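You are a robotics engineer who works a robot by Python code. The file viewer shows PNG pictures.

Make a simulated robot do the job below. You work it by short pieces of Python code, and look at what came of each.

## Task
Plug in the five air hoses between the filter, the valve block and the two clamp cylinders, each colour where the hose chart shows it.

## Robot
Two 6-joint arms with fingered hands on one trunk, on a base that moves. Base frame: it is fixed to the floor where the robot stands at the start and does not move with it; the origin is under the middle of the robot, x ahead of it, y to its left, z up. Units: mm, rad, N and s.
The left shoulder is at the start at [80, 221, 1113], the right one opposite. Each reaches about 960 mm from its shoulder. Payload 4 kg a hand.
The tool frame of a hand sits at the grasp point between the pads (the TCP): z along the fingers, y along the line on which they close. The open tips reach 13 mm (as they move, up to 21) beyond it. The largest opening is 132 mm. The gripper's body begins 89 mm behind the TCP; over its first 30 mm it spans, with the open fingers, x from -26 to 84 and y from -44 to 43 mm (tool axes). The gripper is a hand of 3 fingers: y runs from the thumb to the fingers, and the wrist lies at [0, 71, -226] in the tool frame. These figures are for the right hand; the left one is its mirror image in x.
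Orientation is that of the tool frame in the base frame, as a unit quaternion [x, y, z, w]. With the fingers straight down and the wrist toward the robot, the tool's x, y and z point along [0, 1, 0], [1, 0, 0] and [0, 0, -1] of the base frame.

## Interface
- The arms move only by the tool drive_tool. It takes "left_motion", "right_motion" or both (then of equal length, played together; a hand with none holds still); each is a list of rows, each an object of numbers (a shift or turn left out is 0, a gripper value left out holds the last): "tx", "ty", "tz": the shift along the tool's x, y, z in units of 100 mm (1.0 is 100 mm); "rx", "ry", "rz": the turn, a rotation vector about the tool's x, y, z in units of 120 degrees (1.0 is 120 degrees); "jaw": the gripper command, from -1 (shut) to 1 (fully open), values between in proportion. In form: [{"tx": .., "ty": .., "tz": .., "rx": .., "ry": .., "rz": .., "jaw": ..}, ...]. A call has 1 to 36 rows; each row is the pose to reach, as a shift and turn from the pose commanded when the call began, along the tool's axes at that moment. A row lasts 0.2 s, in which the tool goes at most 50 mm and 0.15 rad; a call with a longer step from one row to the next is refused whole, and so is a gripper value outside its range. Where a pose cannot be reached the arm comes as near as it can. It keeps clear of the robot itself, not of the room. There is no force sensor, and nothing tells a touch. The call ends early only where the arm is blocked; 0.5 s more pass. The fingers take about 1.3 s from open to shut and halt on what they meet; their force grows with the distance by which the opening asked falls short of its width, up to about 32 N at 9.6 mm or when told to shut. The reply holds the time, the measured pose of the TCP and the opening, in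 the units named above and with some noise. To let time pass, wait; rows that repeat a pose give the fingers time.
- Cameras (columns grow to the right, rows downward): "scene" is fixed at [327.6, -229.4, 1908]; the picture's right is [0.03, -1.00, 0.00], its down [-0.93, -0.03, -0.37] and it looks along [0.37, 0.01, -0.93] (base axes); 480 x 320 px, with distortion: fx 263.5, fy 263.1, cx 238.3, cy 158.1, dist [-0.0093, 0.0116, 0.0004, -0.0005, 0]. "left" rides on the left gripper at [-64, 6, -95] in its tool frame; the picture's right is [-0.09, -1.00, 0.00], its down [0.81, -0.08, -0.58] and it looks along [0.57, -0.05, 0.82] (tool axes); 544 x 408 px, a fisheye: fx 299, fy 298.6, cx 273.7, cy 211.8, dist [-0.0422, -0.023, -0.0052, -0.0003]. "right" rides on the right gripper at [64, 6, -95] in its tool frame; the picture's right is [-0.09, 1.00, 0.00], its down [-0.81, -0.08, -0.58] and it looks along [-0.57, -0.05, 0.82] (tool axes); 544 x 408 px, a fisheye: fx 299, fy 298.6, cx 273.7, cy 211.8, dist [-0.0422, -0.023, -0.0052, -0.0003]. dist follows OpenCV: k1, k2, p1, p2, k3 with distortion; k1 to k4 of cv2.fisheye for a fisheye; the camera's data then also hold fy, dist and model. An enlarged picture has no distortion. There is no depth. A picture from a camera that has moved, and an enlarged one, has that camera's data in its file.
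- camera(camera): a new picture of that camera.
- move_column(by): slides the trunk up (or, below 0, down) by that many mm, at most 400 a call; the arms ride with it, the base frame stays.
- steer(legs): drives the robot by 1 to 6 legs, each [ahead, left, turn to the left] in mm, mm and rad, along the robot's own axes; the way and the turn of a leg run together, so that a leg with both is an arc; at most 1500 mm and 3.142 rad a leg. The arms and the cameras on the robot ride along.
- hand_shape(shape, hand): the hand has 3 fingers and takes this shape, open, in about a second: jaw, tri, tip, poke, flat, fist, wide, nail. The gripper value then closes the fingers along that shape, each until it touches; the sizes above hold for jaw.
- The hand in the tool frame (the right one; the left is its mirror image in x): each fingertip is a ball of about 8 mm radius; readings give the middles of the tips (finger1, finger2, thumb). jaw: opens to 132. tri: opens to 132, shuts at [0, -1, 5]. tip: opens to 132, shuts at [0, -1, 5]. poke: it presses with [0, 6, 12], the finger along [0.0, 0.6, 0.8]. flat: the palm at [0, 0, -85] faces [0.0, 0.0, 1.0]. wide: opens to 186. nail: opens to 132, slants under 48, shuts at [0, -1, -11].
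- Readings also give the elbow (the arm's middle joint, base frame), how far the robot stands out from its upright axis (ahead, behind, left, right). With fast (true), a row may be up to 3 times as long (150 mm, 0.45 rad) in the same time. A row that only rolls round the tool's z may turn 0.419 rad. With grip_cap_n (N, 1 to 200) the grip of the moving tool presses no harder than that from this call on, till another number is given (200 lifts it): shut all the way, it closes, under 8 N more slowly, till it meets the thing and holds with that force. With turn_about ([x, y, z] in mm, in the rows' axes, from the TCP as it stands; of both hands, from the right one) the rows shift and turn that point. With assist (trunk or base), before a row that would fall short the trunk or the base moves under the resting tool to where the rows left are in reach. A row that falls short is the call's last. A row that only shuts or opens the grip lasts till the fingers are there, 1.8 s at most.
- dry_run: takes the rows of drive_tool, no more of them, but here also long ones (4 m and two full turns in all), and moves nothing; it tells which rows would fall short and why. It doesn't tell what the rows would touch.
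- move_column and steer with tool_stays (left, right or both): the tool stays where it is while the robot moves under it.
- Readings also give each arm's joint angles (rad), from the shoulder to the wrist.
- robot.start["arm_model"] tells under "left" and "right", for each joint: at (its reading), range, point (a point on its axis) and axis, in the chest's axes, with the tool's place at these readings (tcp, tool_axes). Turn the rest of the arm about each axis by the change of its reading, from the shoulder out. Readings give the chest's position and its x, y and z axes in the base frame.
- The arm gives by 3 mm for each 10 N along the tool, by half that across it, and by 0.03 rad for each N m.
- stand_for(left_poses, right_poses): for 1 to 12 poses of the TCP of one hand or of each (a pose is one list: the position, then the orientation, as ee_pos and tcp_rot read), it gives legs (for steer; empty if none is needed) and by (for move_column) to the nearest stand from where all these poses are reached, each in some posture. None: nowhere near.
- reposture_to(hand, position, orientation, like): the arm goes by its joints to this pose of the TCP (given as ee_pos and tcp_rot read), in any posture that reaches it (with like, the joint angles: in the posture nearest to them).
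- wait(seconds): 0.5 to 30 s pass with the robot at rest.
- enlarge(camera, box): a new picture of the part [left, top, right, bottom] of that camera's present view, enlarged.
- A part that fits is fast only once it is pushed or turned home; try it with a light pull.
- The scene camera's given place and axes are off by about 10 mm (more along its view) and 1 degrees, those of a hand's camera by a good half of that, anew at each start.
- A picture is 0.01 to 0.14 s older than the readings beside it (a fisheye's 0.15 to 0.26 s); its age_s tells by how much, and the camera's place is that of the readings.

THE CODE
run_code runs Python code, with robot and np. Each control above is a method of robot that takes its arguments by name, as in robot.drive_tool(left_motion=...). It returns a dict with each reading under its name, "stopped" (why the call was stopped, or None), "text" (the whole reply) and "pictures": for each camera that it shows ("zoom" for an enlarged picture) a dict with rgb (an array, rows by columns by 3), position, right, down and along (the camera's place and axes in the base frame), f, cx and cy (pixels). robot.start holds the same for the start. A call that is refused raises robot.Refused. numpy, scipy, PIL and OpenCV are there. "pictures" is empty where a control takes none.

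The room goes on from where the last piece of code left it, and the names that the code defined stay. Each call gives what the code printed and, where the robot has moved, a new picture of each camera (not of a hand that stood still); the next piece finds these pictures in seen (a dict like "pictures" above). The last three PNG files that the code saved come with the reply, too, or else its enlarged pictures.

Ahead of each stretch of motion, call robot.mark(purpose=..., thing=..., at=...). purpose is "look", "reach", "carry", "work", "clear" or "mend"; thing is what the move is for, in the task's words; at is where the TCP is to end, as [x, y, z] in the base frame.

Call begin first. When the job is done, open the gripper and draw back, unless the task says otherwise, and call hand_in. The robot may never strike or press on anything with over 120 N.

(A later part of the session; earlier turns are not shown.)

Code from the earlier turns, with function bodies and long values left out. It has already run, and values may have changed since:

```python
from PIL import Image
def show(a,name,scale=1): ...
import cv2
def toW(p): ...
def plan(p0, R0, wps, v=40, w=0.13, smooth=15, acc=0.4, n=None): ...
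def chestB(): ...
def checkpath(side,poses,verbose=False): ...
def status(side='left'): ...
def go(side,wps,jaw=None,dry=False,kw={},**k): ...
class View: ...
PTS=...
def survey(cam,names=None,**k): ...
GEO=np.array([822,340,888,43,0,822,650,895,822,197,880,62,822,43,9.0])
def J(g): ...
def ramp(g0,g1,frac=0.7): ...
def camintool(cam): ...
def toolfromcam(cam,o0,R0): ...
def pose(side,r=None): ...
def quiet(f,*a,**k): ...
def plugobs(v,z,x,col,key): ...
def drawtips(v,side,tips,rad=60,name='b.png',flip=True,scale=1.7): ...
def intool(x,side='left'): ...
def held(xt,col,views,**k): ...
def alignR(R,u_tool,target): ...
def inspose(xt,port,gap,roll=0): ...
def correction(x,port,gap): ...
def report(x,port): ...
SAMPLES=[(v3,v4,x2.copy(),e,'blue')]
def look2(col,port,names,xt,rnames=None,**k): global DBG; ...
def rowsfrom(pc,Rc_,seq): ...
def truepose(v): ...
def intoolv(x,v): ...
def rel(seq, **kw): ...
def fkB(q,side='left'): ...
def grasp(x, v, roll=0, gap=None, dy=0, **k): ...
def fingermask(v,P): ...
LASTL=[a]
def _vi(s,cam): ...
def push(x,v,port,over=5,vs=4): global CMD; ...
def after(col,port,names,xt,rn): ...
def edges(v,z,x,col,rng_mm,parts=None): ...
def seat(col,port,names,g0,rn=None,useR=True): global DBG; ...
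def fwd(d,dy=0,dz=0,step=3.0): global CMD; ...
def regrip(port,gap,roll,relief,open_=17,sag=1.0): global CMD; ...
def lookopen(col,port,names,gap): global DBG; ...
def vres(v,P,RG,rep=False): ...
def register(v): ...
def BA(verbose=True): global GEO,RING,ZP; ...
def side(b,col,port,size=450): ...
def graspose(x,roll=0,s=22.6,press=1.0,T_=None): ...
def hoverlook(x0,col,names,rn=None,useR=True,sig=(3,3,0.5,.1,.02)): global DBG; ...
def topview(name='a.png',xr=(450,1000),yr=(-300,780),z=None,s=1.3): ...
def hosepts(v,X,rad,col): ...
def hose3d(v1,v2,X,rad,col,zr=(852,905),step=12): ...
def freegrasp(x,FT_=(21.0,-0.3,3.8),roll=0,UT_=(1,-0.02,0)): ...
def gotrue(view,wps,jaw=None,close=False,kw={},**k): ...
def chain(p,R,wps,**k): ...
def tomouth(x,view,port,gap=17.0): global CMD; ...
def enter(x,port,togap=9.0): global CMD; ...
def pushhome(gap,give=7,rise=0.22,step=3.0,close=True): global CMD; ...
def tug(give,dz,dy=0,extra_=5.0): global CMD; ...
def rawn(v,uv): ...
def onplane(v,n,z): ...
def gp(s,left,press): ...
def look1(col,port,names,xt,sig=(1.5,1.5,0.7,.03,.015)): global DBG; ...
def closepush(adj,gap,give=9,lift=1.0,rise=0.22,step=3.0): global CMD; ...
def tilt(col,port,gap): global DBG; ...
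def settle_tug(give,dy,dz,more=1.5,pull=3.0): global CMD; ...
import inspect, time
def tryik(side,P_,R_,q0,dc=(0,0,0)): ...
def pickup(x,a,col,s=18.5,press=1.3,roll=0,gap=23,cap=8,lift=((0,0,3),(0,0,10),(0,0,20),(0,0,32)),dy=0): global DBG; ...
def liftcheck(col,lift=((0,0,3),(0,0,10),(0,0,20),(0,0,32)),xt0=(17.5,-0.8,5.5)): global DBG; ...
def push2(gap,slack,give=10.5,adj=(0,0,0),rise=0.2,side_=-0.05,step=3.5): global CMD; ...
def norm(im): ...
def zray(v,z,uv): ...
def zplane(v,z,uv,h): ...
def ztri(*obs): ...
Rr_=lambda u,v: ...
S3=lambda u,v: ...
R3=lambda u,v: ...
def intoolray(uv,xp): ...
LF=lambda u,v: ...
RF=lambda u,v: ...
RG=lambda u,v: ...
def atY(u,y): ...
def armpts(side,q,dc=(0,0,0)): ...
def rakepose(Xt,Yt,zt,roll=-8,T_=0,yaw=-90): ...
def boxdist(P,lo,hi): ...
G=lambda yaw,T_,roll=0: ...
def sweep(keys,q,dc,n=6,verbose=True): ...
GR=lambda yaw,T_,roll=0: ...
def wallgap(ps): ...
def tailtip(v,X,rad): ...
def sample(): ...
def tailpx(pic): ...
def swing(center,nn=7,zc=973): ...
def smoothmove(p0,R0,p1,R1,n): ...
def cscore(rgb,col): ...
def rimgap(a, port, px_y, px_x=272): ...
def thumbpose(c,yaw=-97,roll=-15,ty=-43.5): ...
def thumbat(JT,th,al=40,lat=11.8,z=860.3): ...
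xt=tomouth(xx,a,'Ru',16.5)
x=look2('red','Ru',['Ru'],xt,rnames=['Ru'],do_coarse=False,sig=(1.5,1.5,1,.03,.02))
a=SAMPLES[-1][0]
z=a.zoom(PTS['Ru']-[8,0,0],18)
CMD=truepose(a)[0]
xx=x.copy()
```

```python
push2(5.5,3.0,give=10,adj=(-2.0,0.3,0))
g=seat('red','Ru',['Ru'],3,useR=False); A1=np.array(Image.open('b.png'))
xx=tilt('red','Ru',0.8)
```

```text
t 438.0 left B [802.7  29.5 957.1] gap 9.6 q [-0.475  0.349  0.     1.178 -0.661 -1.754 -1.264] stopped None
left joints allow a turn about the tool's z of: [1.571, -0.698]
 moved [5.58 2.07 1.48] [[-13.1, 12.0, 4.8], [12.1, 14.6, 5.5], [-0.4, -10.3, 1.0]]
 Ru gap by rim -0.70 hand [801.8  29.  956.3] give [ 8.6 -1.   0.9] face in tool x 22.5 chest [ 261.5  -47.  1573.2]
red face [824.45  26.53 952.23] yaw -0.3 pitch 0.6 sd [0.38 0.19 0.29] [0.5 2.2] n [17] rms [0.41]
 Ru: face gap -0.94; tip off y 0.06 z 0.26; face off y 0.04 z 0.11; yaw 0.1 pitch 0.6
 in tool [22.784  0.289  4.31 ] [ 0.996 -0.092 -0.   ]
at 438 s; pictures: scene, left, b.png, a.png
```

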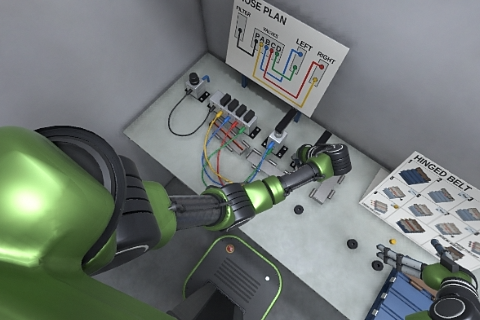

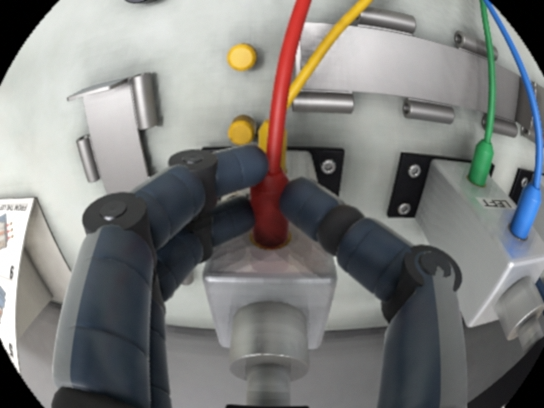

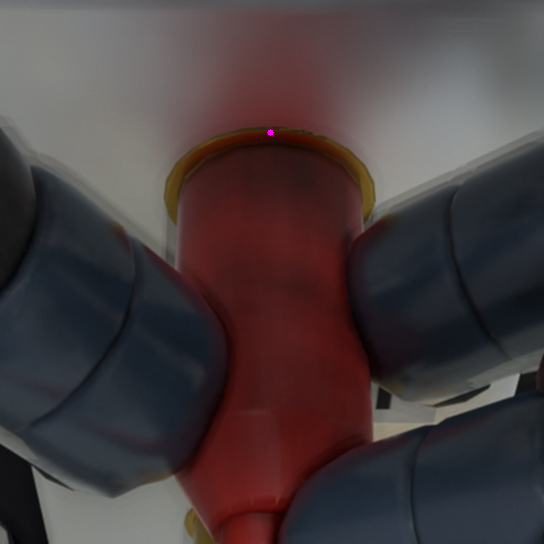

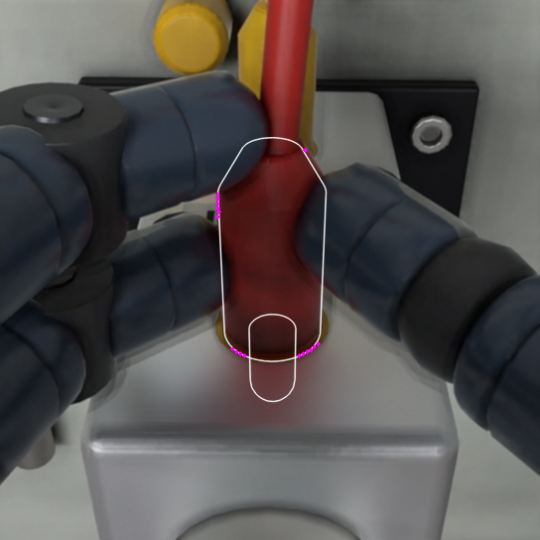

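```python
print(CMD)
status()
```

```text
[810.357  28.008 957.226]
t 438.0 left B [802.7  29.5 957.1] gap 9.6 q [-0.475  0.349  0.     1.178 -0.661 -1.754 -1.264] stopped None
at 438 s; pictures: none, as the robot has not moved
```

```python
robot.mark(purpose='work',thing='red hose plug: press it home in the right cylinder upper port',at=toW(CMD+[4.5,-0.5,1]).round(0).tolist())
fwd(4.5,dy=-0.5,dz=1)
g=seat('red','Ru',['Ru'],3,useR=False)
```

```text
t 438.8 left B [801.6  29.6 958.3] gap 9.6 q [-0.473  0.358  0.     1.166 -0.661 -1.754 -1.265] stopped None
left joints allow a turn about the tool's z of: [1.571, -0.698]
 moved [-1.11  0.08  1.22] [[-13.1, 12.0, 4.8], [12.1, 14.6, 5.5], [-0.4, -10.3, 1.0]]
 Ru gap by rim -0.70 hand [801.   29.1 957.8] give [13.9 -1.6  0.4] face in tool x 23.3 chest [ 261.6  -46.5 1573.2]
at 439 s; pictures: scene, b.png
```

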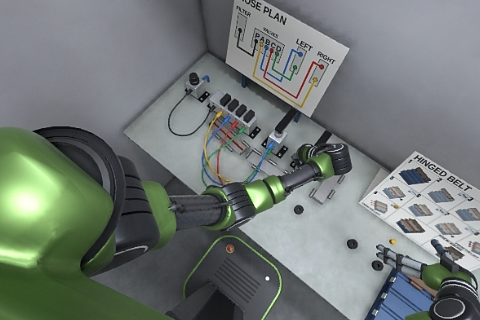

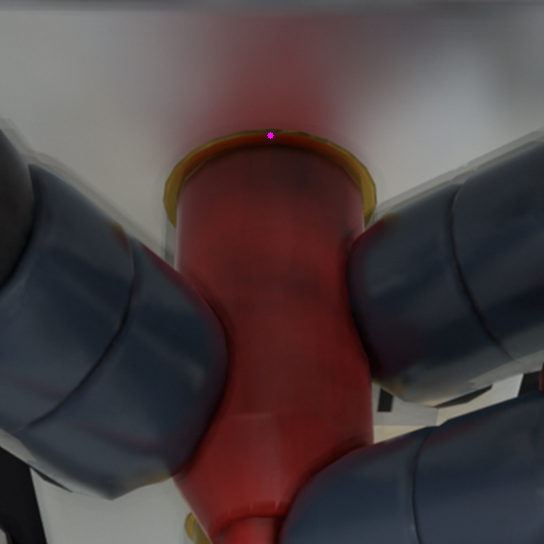

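```python
gv=CMD-truepose(LASTL[0])[0]; print(gv)
robot.mark(purpose='work',thing='red hose plug: light pull to try the latch',at=toW(CMD-gv-[8,0,0]).round(0).tolist())
settle_tug(gv[0],gv[1],gv[2],more=0,pull=8)
g=seat('red','Ru',['Ru'],3,useR=False)
```

```text
[13.867 -1.637  0.437]
t 440.4 left B [799.5  28.2 956.9] gap 9.0 q [-0.483  0.312  0.     1.246 -0.667 -1.765 -1.255] stopped None
left joints allow a turn about the tool's z of: [1.571, -0.524]
 moved [-2.15 -1.33 -1.45] [[-11.8, 11.0, 4.9], [12.1, 14.6, 5.5], [-0.4, -10.3, 1.0]]
 Ru gap by rim -0.50 hand [800.1  28.5 957.4] give [-7.1  0.8  0.4] face in tool x 23.8 chest [ 271.7  -46.3 1574.7]
at 440 s; pictures: scene, right, b.png
```

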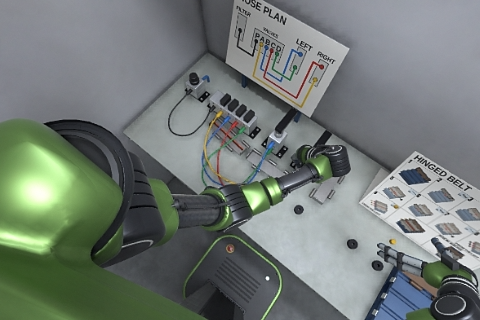

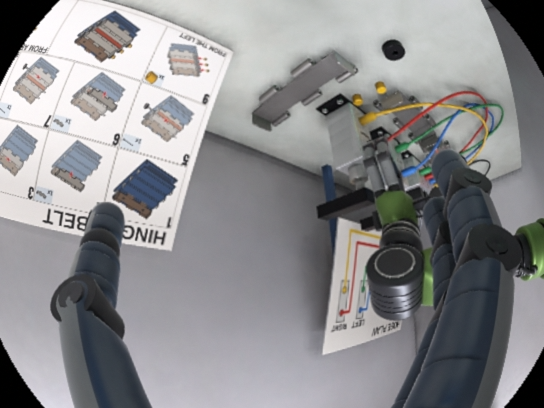

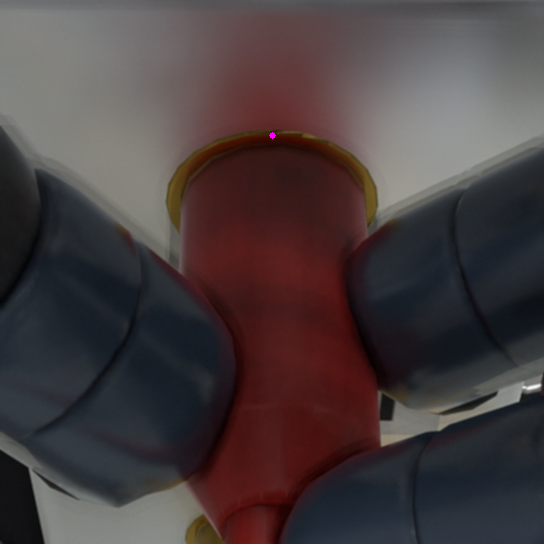

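```python
fwd(-3.5)
g=seat('red','Ru',['Ru'],3,useR=False)
```

```text
t 441.5 left B [793.1  28.2 957.5] gap 9.1 q [-0.489  0.297  0.     1.267 -0.667 -1.772 -1.258] stopped None
left joints allow a turn about the tool's z of: [1.571, -0.524]
 moved [-7.83  1.27  0.88] [[-11.8, 11.0, 4.9], [12.1, 14.6, 5.5], [-0.7, -8.8, 1.9]]
 Ru gap by rim 6.70 hand [792.6  28.9 958.6] give [-3.1  0.4 -0.8] face in tool x 24.1 chest [ 270.8  -46.6 1574.1]
at 442 s; pictures: scene, left, b.png
```

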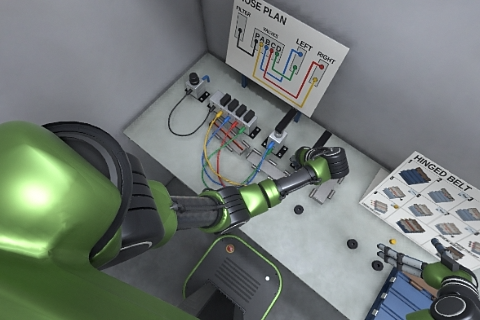

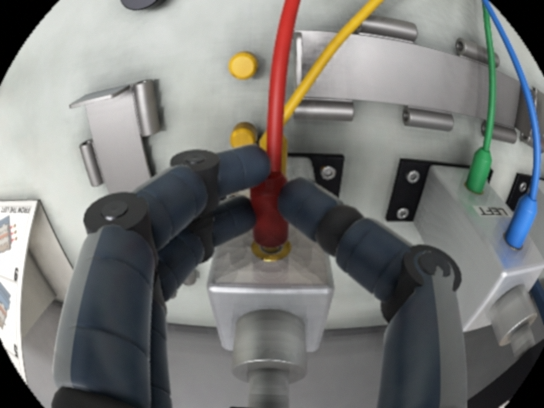

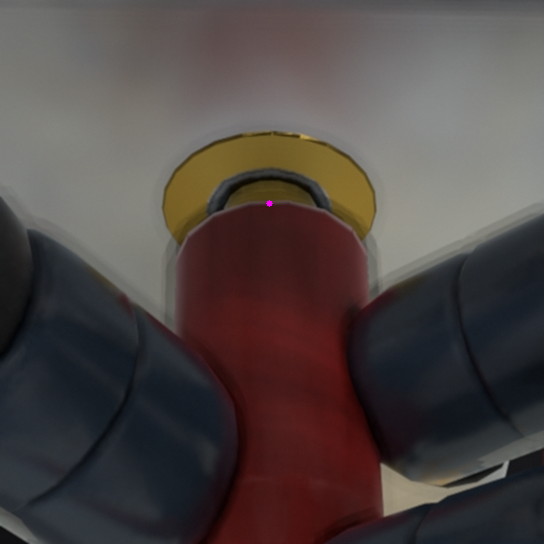

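```python
robot.mark(purpose='mend',thing='red hose plug: push it home again after the test pull drew it out',at=toW(np.array([801,29,957.])).round(0).tolist())
ims=[]
def look1():
    g=seat('red','Ru',['Ru'],9,useR=False)
    from PIL import Image
    im=np.array(Image.open('b.png').convert('RGB')); return im[90:260,150:390]
fwd(9,dy=-0.3,dz=0.5); ims.append(look1())
fwd(2.5); ims.append(look1())
fwd(2.0); ims.append(look1())
show(cv2.resize(np.hstack(ims),None,fx=2,fy=2),'c.png'); print(CMD)
```

```text
t 442.7 left B [795.8  30.1 957.5] gap 9.2 q [-0.482  0.319  0.     1.227 -0.663 -1.765 -1.264] stopped None
left joints allow a turn about the tool's z of: [1.571, -0.524]
 moved [ 4.16  0.59 -0.28] [[-11.8, 11.0, 4.9], [12.1, 14.6, 5.5], [-0.7, -8.8, 1.9]]
 Ru gap by rim 6.30 hand [795.1  29.  956.8] give [ 3.4 -0.1  1.5] face in tool x 22.1 chest [ 264.7  -45.7 1574.1]
t 443.1 left B [796.6  29.3 958.3] gap 9.2 q [-0.48   0.323  0.     1.222 -0.663 -1.765 -1.265] stopped None
left joints allow a turn about the tool's z of: [1.571, -0.524]
 moved [ 0.81 -0.73  0.89] [[-11.8, 11.0, 4.9], [12.1, 14.6, 5.5], [-0.7, -8.8, 1.9]]
 Ru gap by rim 5.50 hand [795.5  29.  957.4] give [ 5.5 -0.1  0.9] face in tool x 22.5 chest [ 264.4  -45.7 1574.1]
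t 443.7 left B [796.6  29.  956.4] gap 9.2 q [-0.48   0.328  0.     1.215 -0.663 -1.763 -1.265] stopped None
left joints allow a turn about the tool's z of: [1.571, -0.524]
 moved [-0.01 -0.38 -1.92] [[-11.8, 11.0, 4.9], [12.1, 14.6, 5.5], [-0.7, -8.8, 1.9]]
 Ru gap by rim 5.00 hand [796.9  28.9 956.6] give [6.1 0.  1.7] face in tool x 21.7 chest [ 265.7  -47.3 1573.5]
[802.991  28.889 958.29 ]
at 444 s; pictures: scene, left, b.png, c.png
```

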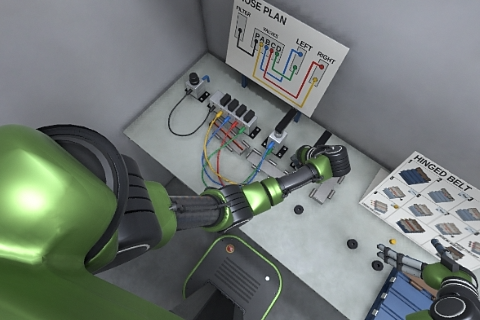

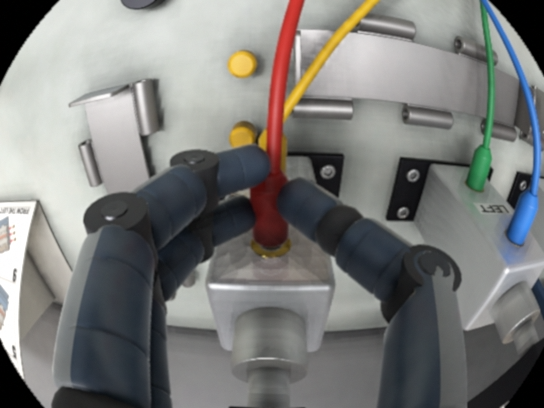

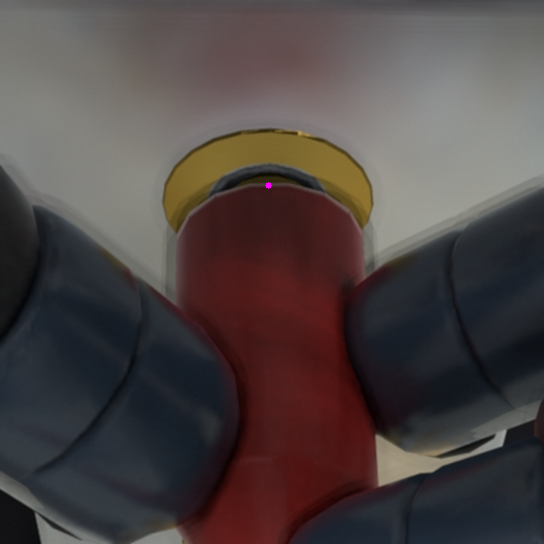

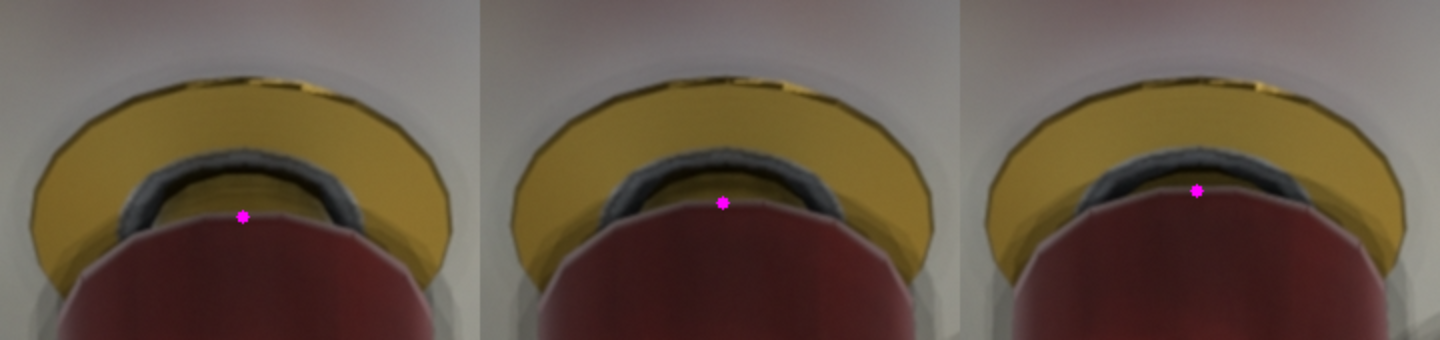

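```python
ims=[]
for i in range(3):
    fwd(2.0,dz=-0.2); ims.append(look1())
show(cv2.resize(np.hstack(ims),None,fx=2,fy=2),'c.png'); print(CMD)
```

```text
t 444.3 left B [800.1  29.6 958.2] gap 9.2 q [-0.476  0.337  0.     1.203 -0.663 -1.758 -1.265] stopped None
left joints allow a turn about the tool's z of: [1.571, -0.524]
 moved [3.5  0.64 1.75] [[-11.8, 11.0, 4.9], [12.1, 14.6, 5.5], [-0.7, -8.8, 1.9]]
 Ru gap by rim 2.60 hand [798.9  28.8 957.1] give [6.1 0.1 1. ] face in tool x 22.1 chest [ 264.4  -45.8 1573.4]
t 444.8 left B [800.3  29.5 958.3] gap 9.2 q [-0.476  0.339  0.     1.197 -0.663 -1.758 -1.265] stopped None
left joints allow a turn about the tool's z of: [1.571, -0.524]
 moved [ 0.16 -0.06  0.17] [[-11.8, 11.0, 4.9], [12.1, 14.6, 5.5], [-0.7, -8.8, 1.9]]
 Ru gap by rim -0.70 hand [799.8  29.  958. ] give [ 7.2 -0.2 -0.1] face in tool x 24.4 chest [ 264.7  -46.9 1573.7]
t 445.4 left B [800.3  30.1 957.7] gap 9.2 q [-0.475  0.344  0.     1.19  -0.663 -1.756 -1.267] stopped None
left joints allow a turn about the tool's z of: [1.571, -0.524]
 moved [ 0.03  0.58 -0.58] [[-11.8, 11.0, 4.9], [12.1, 14.6, 5.5], [-0.7, -8.8, 1.9]]
 Ru gap by rim -0.60 hand [800.3  29.2 957.8] give [ 8.7 -0.3 -0.1] face in tool x 23.9 chest [ 263.2  -46.7 1574.1]
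[808.991  28.853 957.69 ]
at 445 s; pictures: scene, left, b.png, c.png
```

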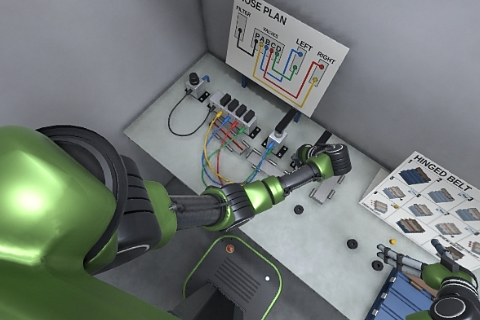

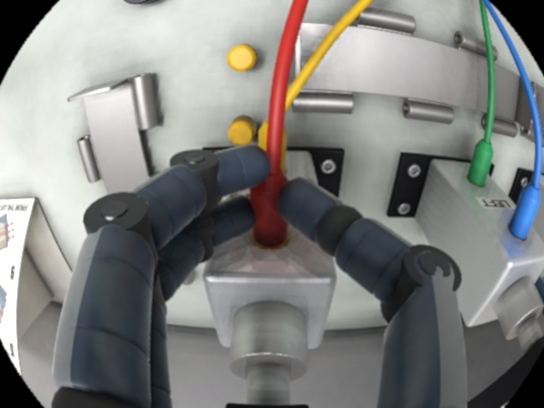

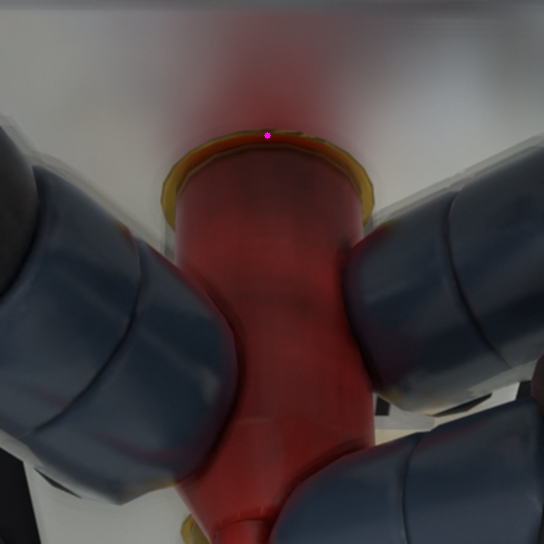

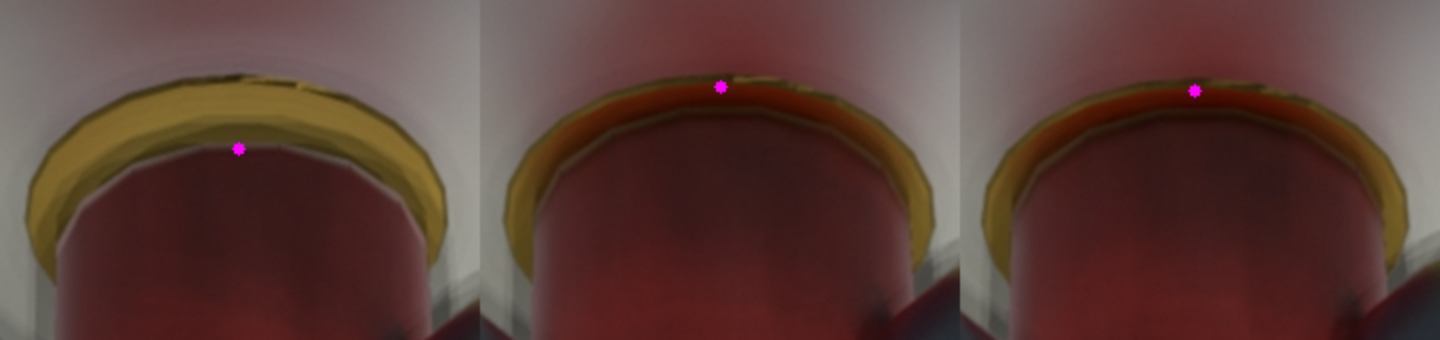

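```python
ims=[]
fwd(6.5,dy=0.3,dz=0.2); ims.append(look1())
show(cv2.resize(np.hstack(ims),None,fx=2,fy=2),'c.png'); print(CMD)
```

```text
t 446.3 left B [801.9  30.  957.9] gap 9.2 q [-0.471  0.353  0.     1.175 -0.661 -1.754 -1.267] stopped None
left joints allow a turn about the tool's z of: [1.571, -0.698]
 moved [ 1.59 -0.14  0.18] [[-11.8, 11.0, 4.9], [12.1, 14.6, 5.5], [-0.1, -9.2, 1.0]]
 Ru gap by rim -0.60 hand [801.3  29.4 957.5] give [14.1 -0.3  0.4] face in tool x 22.9 chest [ 260.9  -47.2 1573.8]
[815.491  29.114 957.89 ]
at 446 s; pictures: scene, b.png, c.png
```

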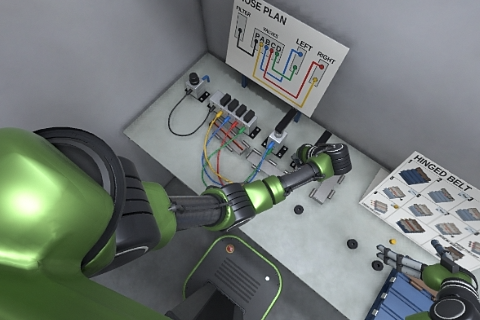

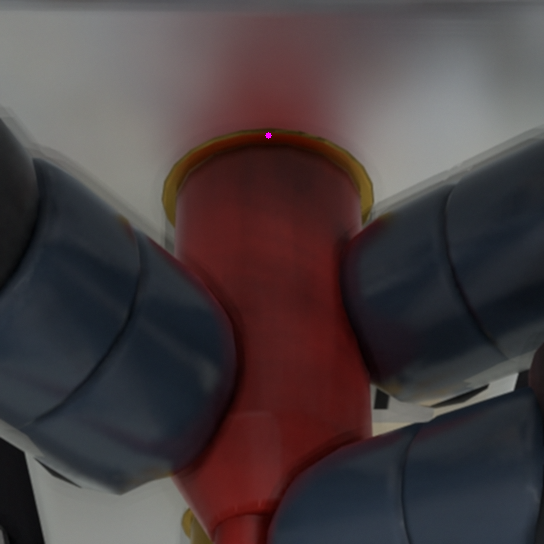

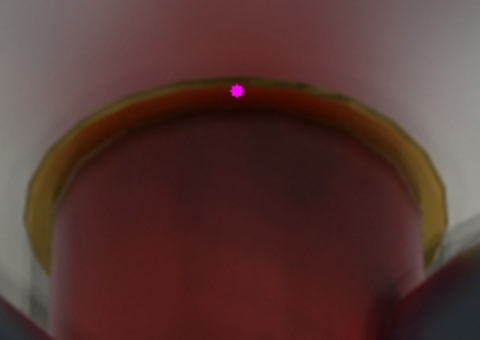

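```python
robot.mark(purpose='clear',thing='red hose plug: let go and draw back',at=toW(np.array([788,29,1000.])).round(0).tolist())
b0=np.array([-14.0,0,-0.3])
r=rel([(b0/3,None),(b0*2/3,None),(b0,None),(b0,J(24)),(b0+[-1,0,8],None),(b0+[-4,0,24],None),(b0+[-12,0,42],None)])
time.sleep(0.4)
a=quiet(survey,'left',['Ru'],tol=6,rad=16); quiet(register,a)
z=a.zoom(PTS['Ru']-[8,0,0],22); z2=a.zoom(PTS['Rl']-[8,0,0],22)
show(np.hstack([cv2.resize(q['rgb'][::-1,::-1],(544,544)) for q in (z,z2)]),'b.png'); print(chestB()[0])
```

```text
t 448.9 left B [ 790.1   29.8 1000.7] gap 24.8 q [-0.49   0.284  0.     1.407 -0.689 -1.874 -1.335] stopped None
left joints allow a turn about the tool's z of: [1.571, -0.175]
 moved [-11.78  -0.23  42.75] [[-11.8, 20.5, 5.3], [11.7, 18.9, 4.9], [-0.5, -20.9, 3.8]]
[ 267.597  -46.734 1572.9  ]
at 449 s; pictures: scene, right, left, b.png
```

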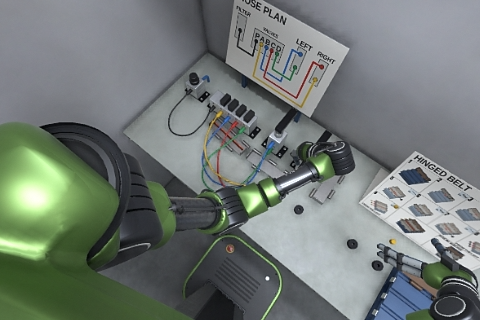

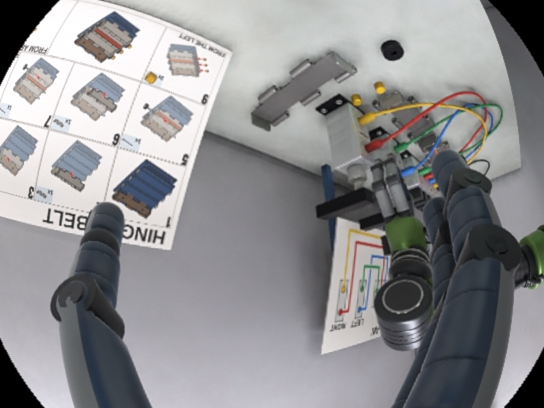

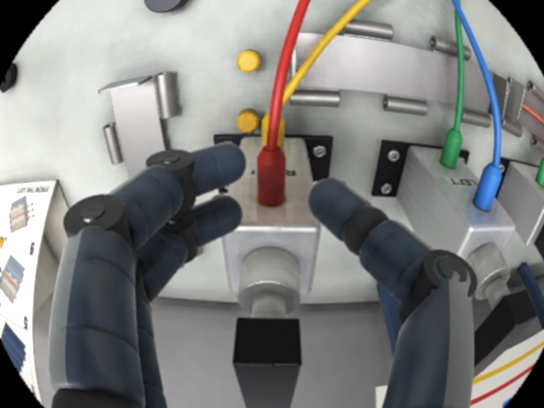

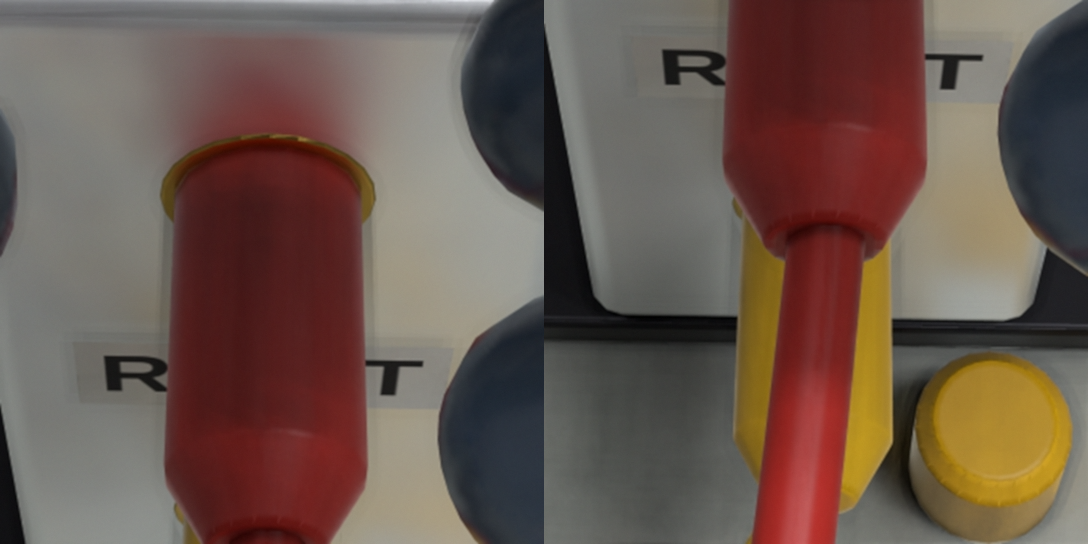

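```python
print(GEO)
p0,R0=pose('left'); print(p0,R0.round(2))
for yaw,T_,roll,P in [(-40,GEO[3] if len(GEO)>3 else 0,0,(660,90,1050))]:
    pass
```

```text
[825.236 322.848 902.079  41.999  -0.006 827.061 626.749 907.15  824.386 176.852 892.031  60.084 823.506  26.492   9.085]
[ 790.107   29.764 1000.682] [[ 1.   -0.09  0.03]
 [-0.09 -1.   -0.  ]
 [ 0.03  0.   -1.  ]]
at 449 s; pictures: none, as the robot has not moved
```

```python
for yaw,T_,roll,P in [(-20,15,0,(660,60,1060)),(-30,20,0,(650,90,1060)),(0,20,-10,(660,60,1060)),(-20,30,0,(640,100,1070)),(0,30,0,(660,60,1060)),(-10,25,-5,(650,100,1070))]:
    ps=plan(p0,R0,[(P,GR(yaw,T_,roll))])
    print(yaw,T_,roll,P,len(ps),checkpath('left',ps))
```

```text
-20 15 0 (660, 60, 1060) 6 (np.float64(0.13830751097867555), array([-0.617, -0.216,  0.   ,  2.128, -0.756, -1.785, -1.451]))
-30 20 0 (650, 90, 1060) 7 (np.float64(0.14726693030701554), array([-0.505, -0.377,  0.   ,  2.237, -0.683, -1.499, -1.565]))
0 20 -10 (660, 60, 1060) 6 (np.float64(0.11296643267707318), array([-0.572, -0.241,  0.   ,  2.156, -0.649, -1.857, -1.139]))
-20 30 0 (640, 100, 1070) 7 (np.float64(0.1452326518067284), array([-0.572, -0.485,  0.   ,  2.287, -0.785, -1.48 , -1.238]))
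0 30 0 (660, 60, 1060) 7 (np.float64(0.11580884153467208), array([-0.756, -0.26 ,  0.   ,  2.099, -0.883, -1.891, -0.918]))
-10 25 -5 (650, 100, 1070) 7 (np.float64(0.13942852120681537), array([-0.512, -0.38 ,  0.   ,  2.26 , -0.712, -1.652, -1.264]))
at 449 s; pictures: none, as the robot has not moved
```

```python
P=np.array([660,70,1065.])
robot.mark(purpose='clear',thing='draw the left hand back from the hoses',at=toW(P).round(0).tolist())
r=go('left',[(P,GR(-20,20,0))],jaw=lambda n:list(np.linspace(J(30),1,n)))
time.sleep(1.0)
v=topview('a.png')
```

```text
t 450.7 left B [ 658.    69.5 1066. ] gap 129.1 q [-0.613 -0.284  0.     2.187 -0.763 -1.709 -1.389] stopped None
left joints allow a turn about the tool's z of: [1.396, -0.349]
 rows 6 err [-2.  -0.5  1. ] rot [-0.005  0.002  0.002]
at 451 s; pictures: scene, left, a.png
```

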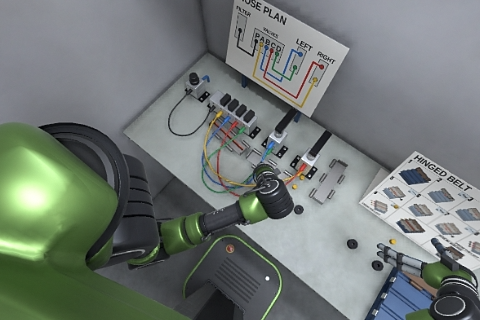

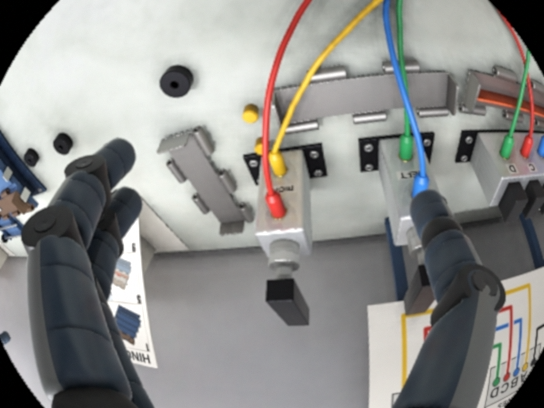

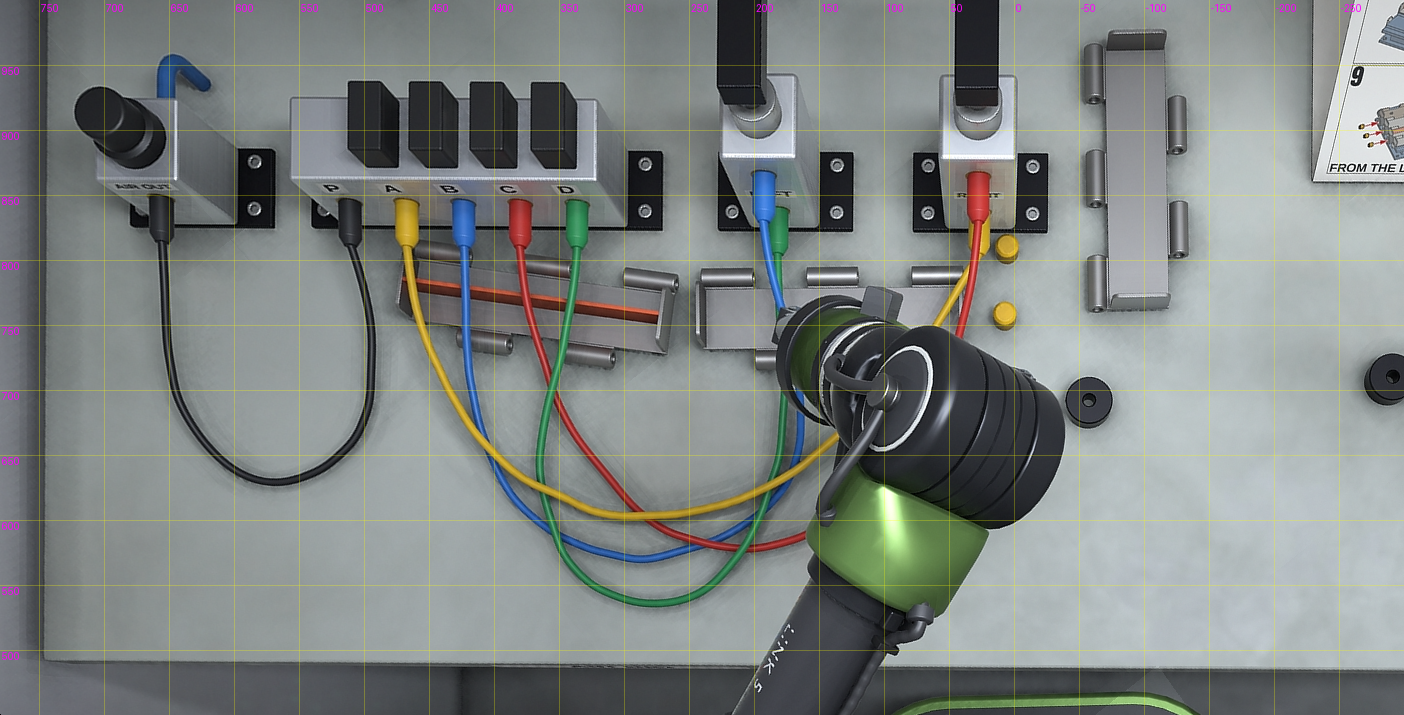

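```python
c=robot.enlarge(camera='scene',box=[215,0,355,120])['pictures']['zoom']['rgb']; show(cv2.resize(c,None,fx=1.5,fy=1.5),'a.png')
v=View('scene'); ims=[]
for n in ['F','P','A','B','C','D','Ll','Lu','Rl','Ru']:
    z=v.zoom(PTS[n]-[12,0,0],55); im=cv2.resize(z['rgb'],(300,300)); cv2.putText(im,n,(5,25),0,0.9,(255,0,255),2); ims.append(im)
show(np.vstack([np.hstack(ims[:5]),np.hstack(ims[5:])]),'b.png')
v=View('left'); ims=[]
for n in ['B','C','D','Ll','Lu','Rl','Ru']:
    try:
        z=v.zoom(PTS[n]-[8,0,0],36); im=cv2.resize(z['rgb'][::-1,::-1],(360,360))
    except Exception as e: im=np.zeros((360,360,3),np.uint8)
    im=np.ascontiguousarray(im); cv2.putText(im,n,(5,25),0,0.9,(255,0,255),2); ims.append(im)
ims.append(np.zeros((360,360,3),np.uint8))
show(np.vstack([np.hstack(ims[:4]),np.hstack(ims[4:])]),'c.png')
```

```text
at 451 s; pictures: a.png, b.png, c.png
```

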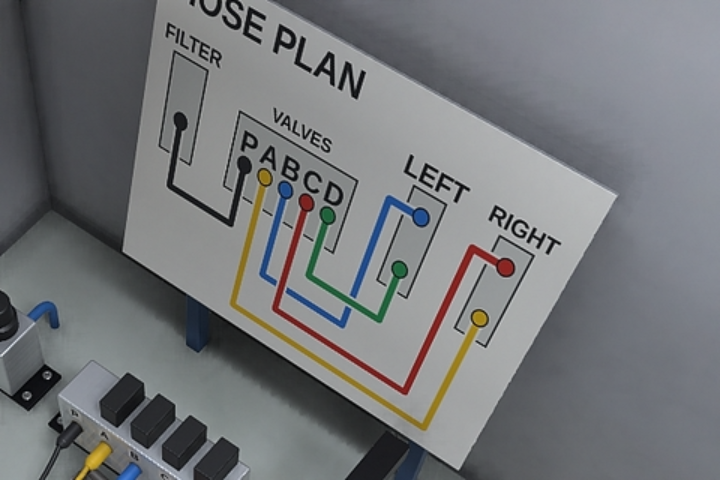

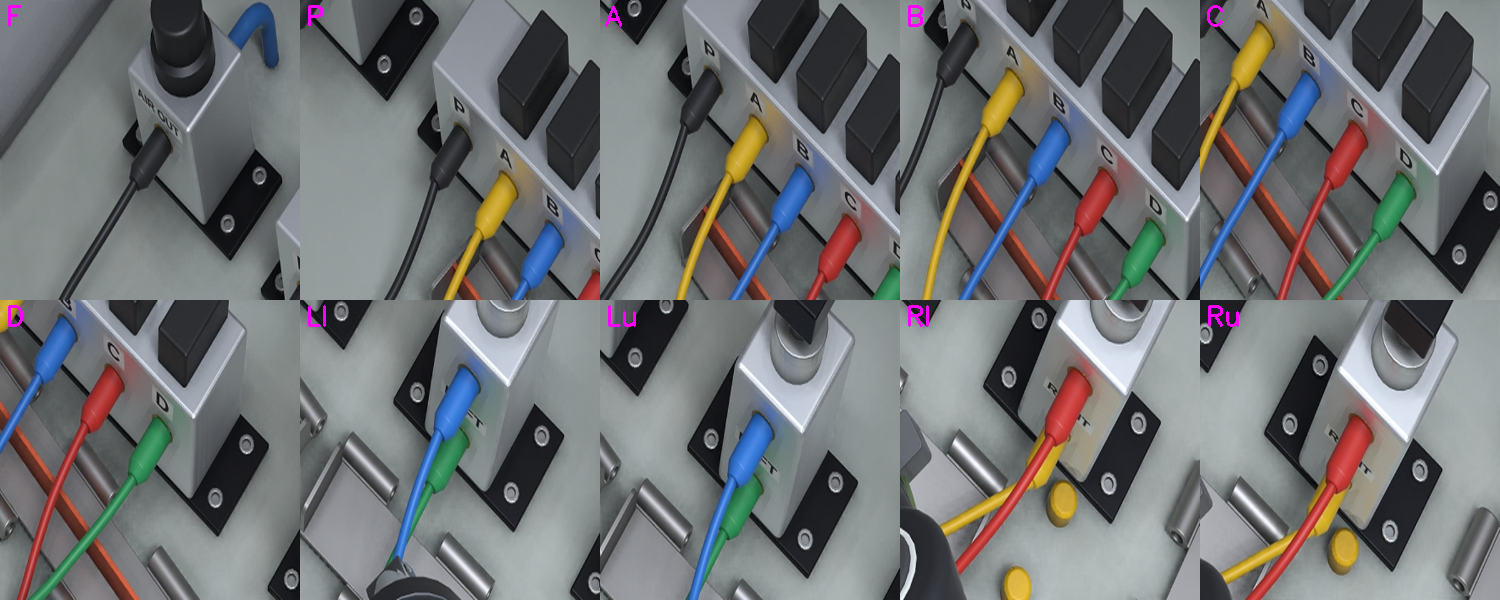

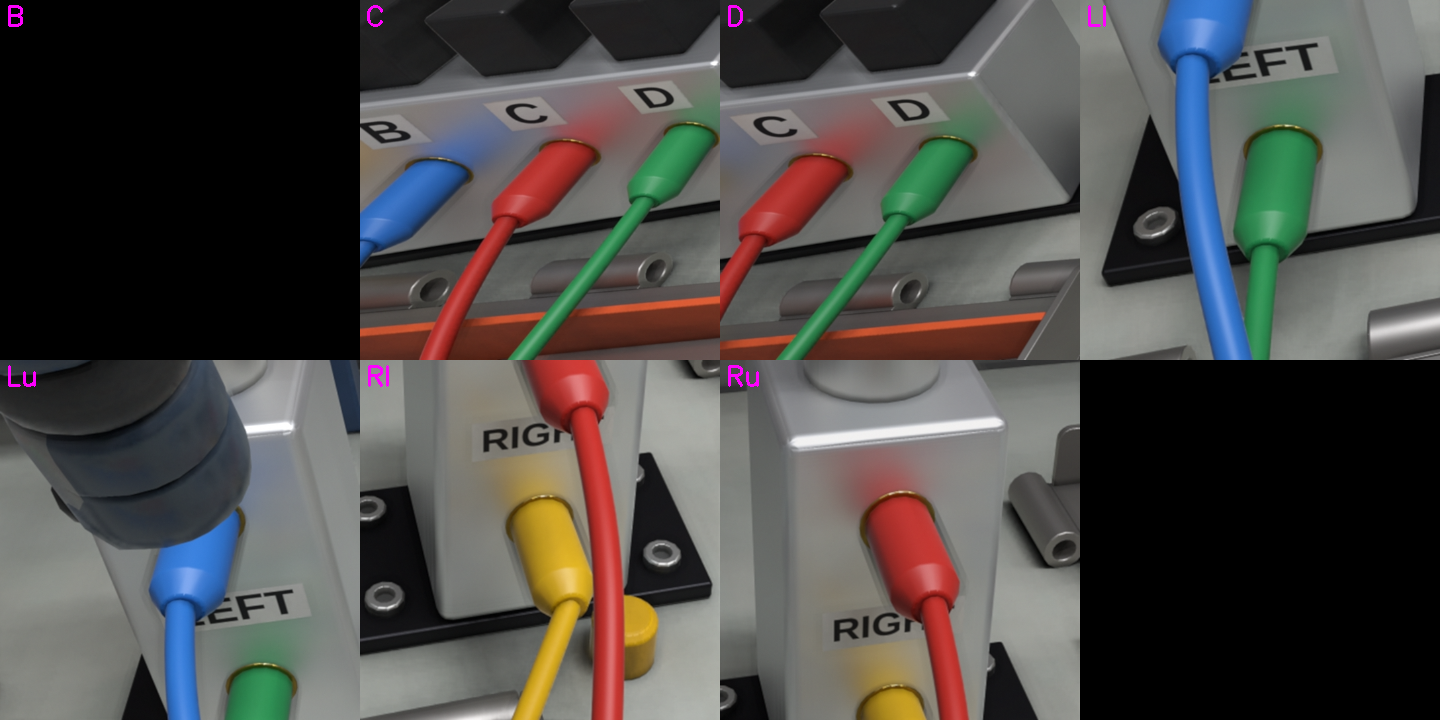

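Request:
hand_in()

```text
Handed in.
```

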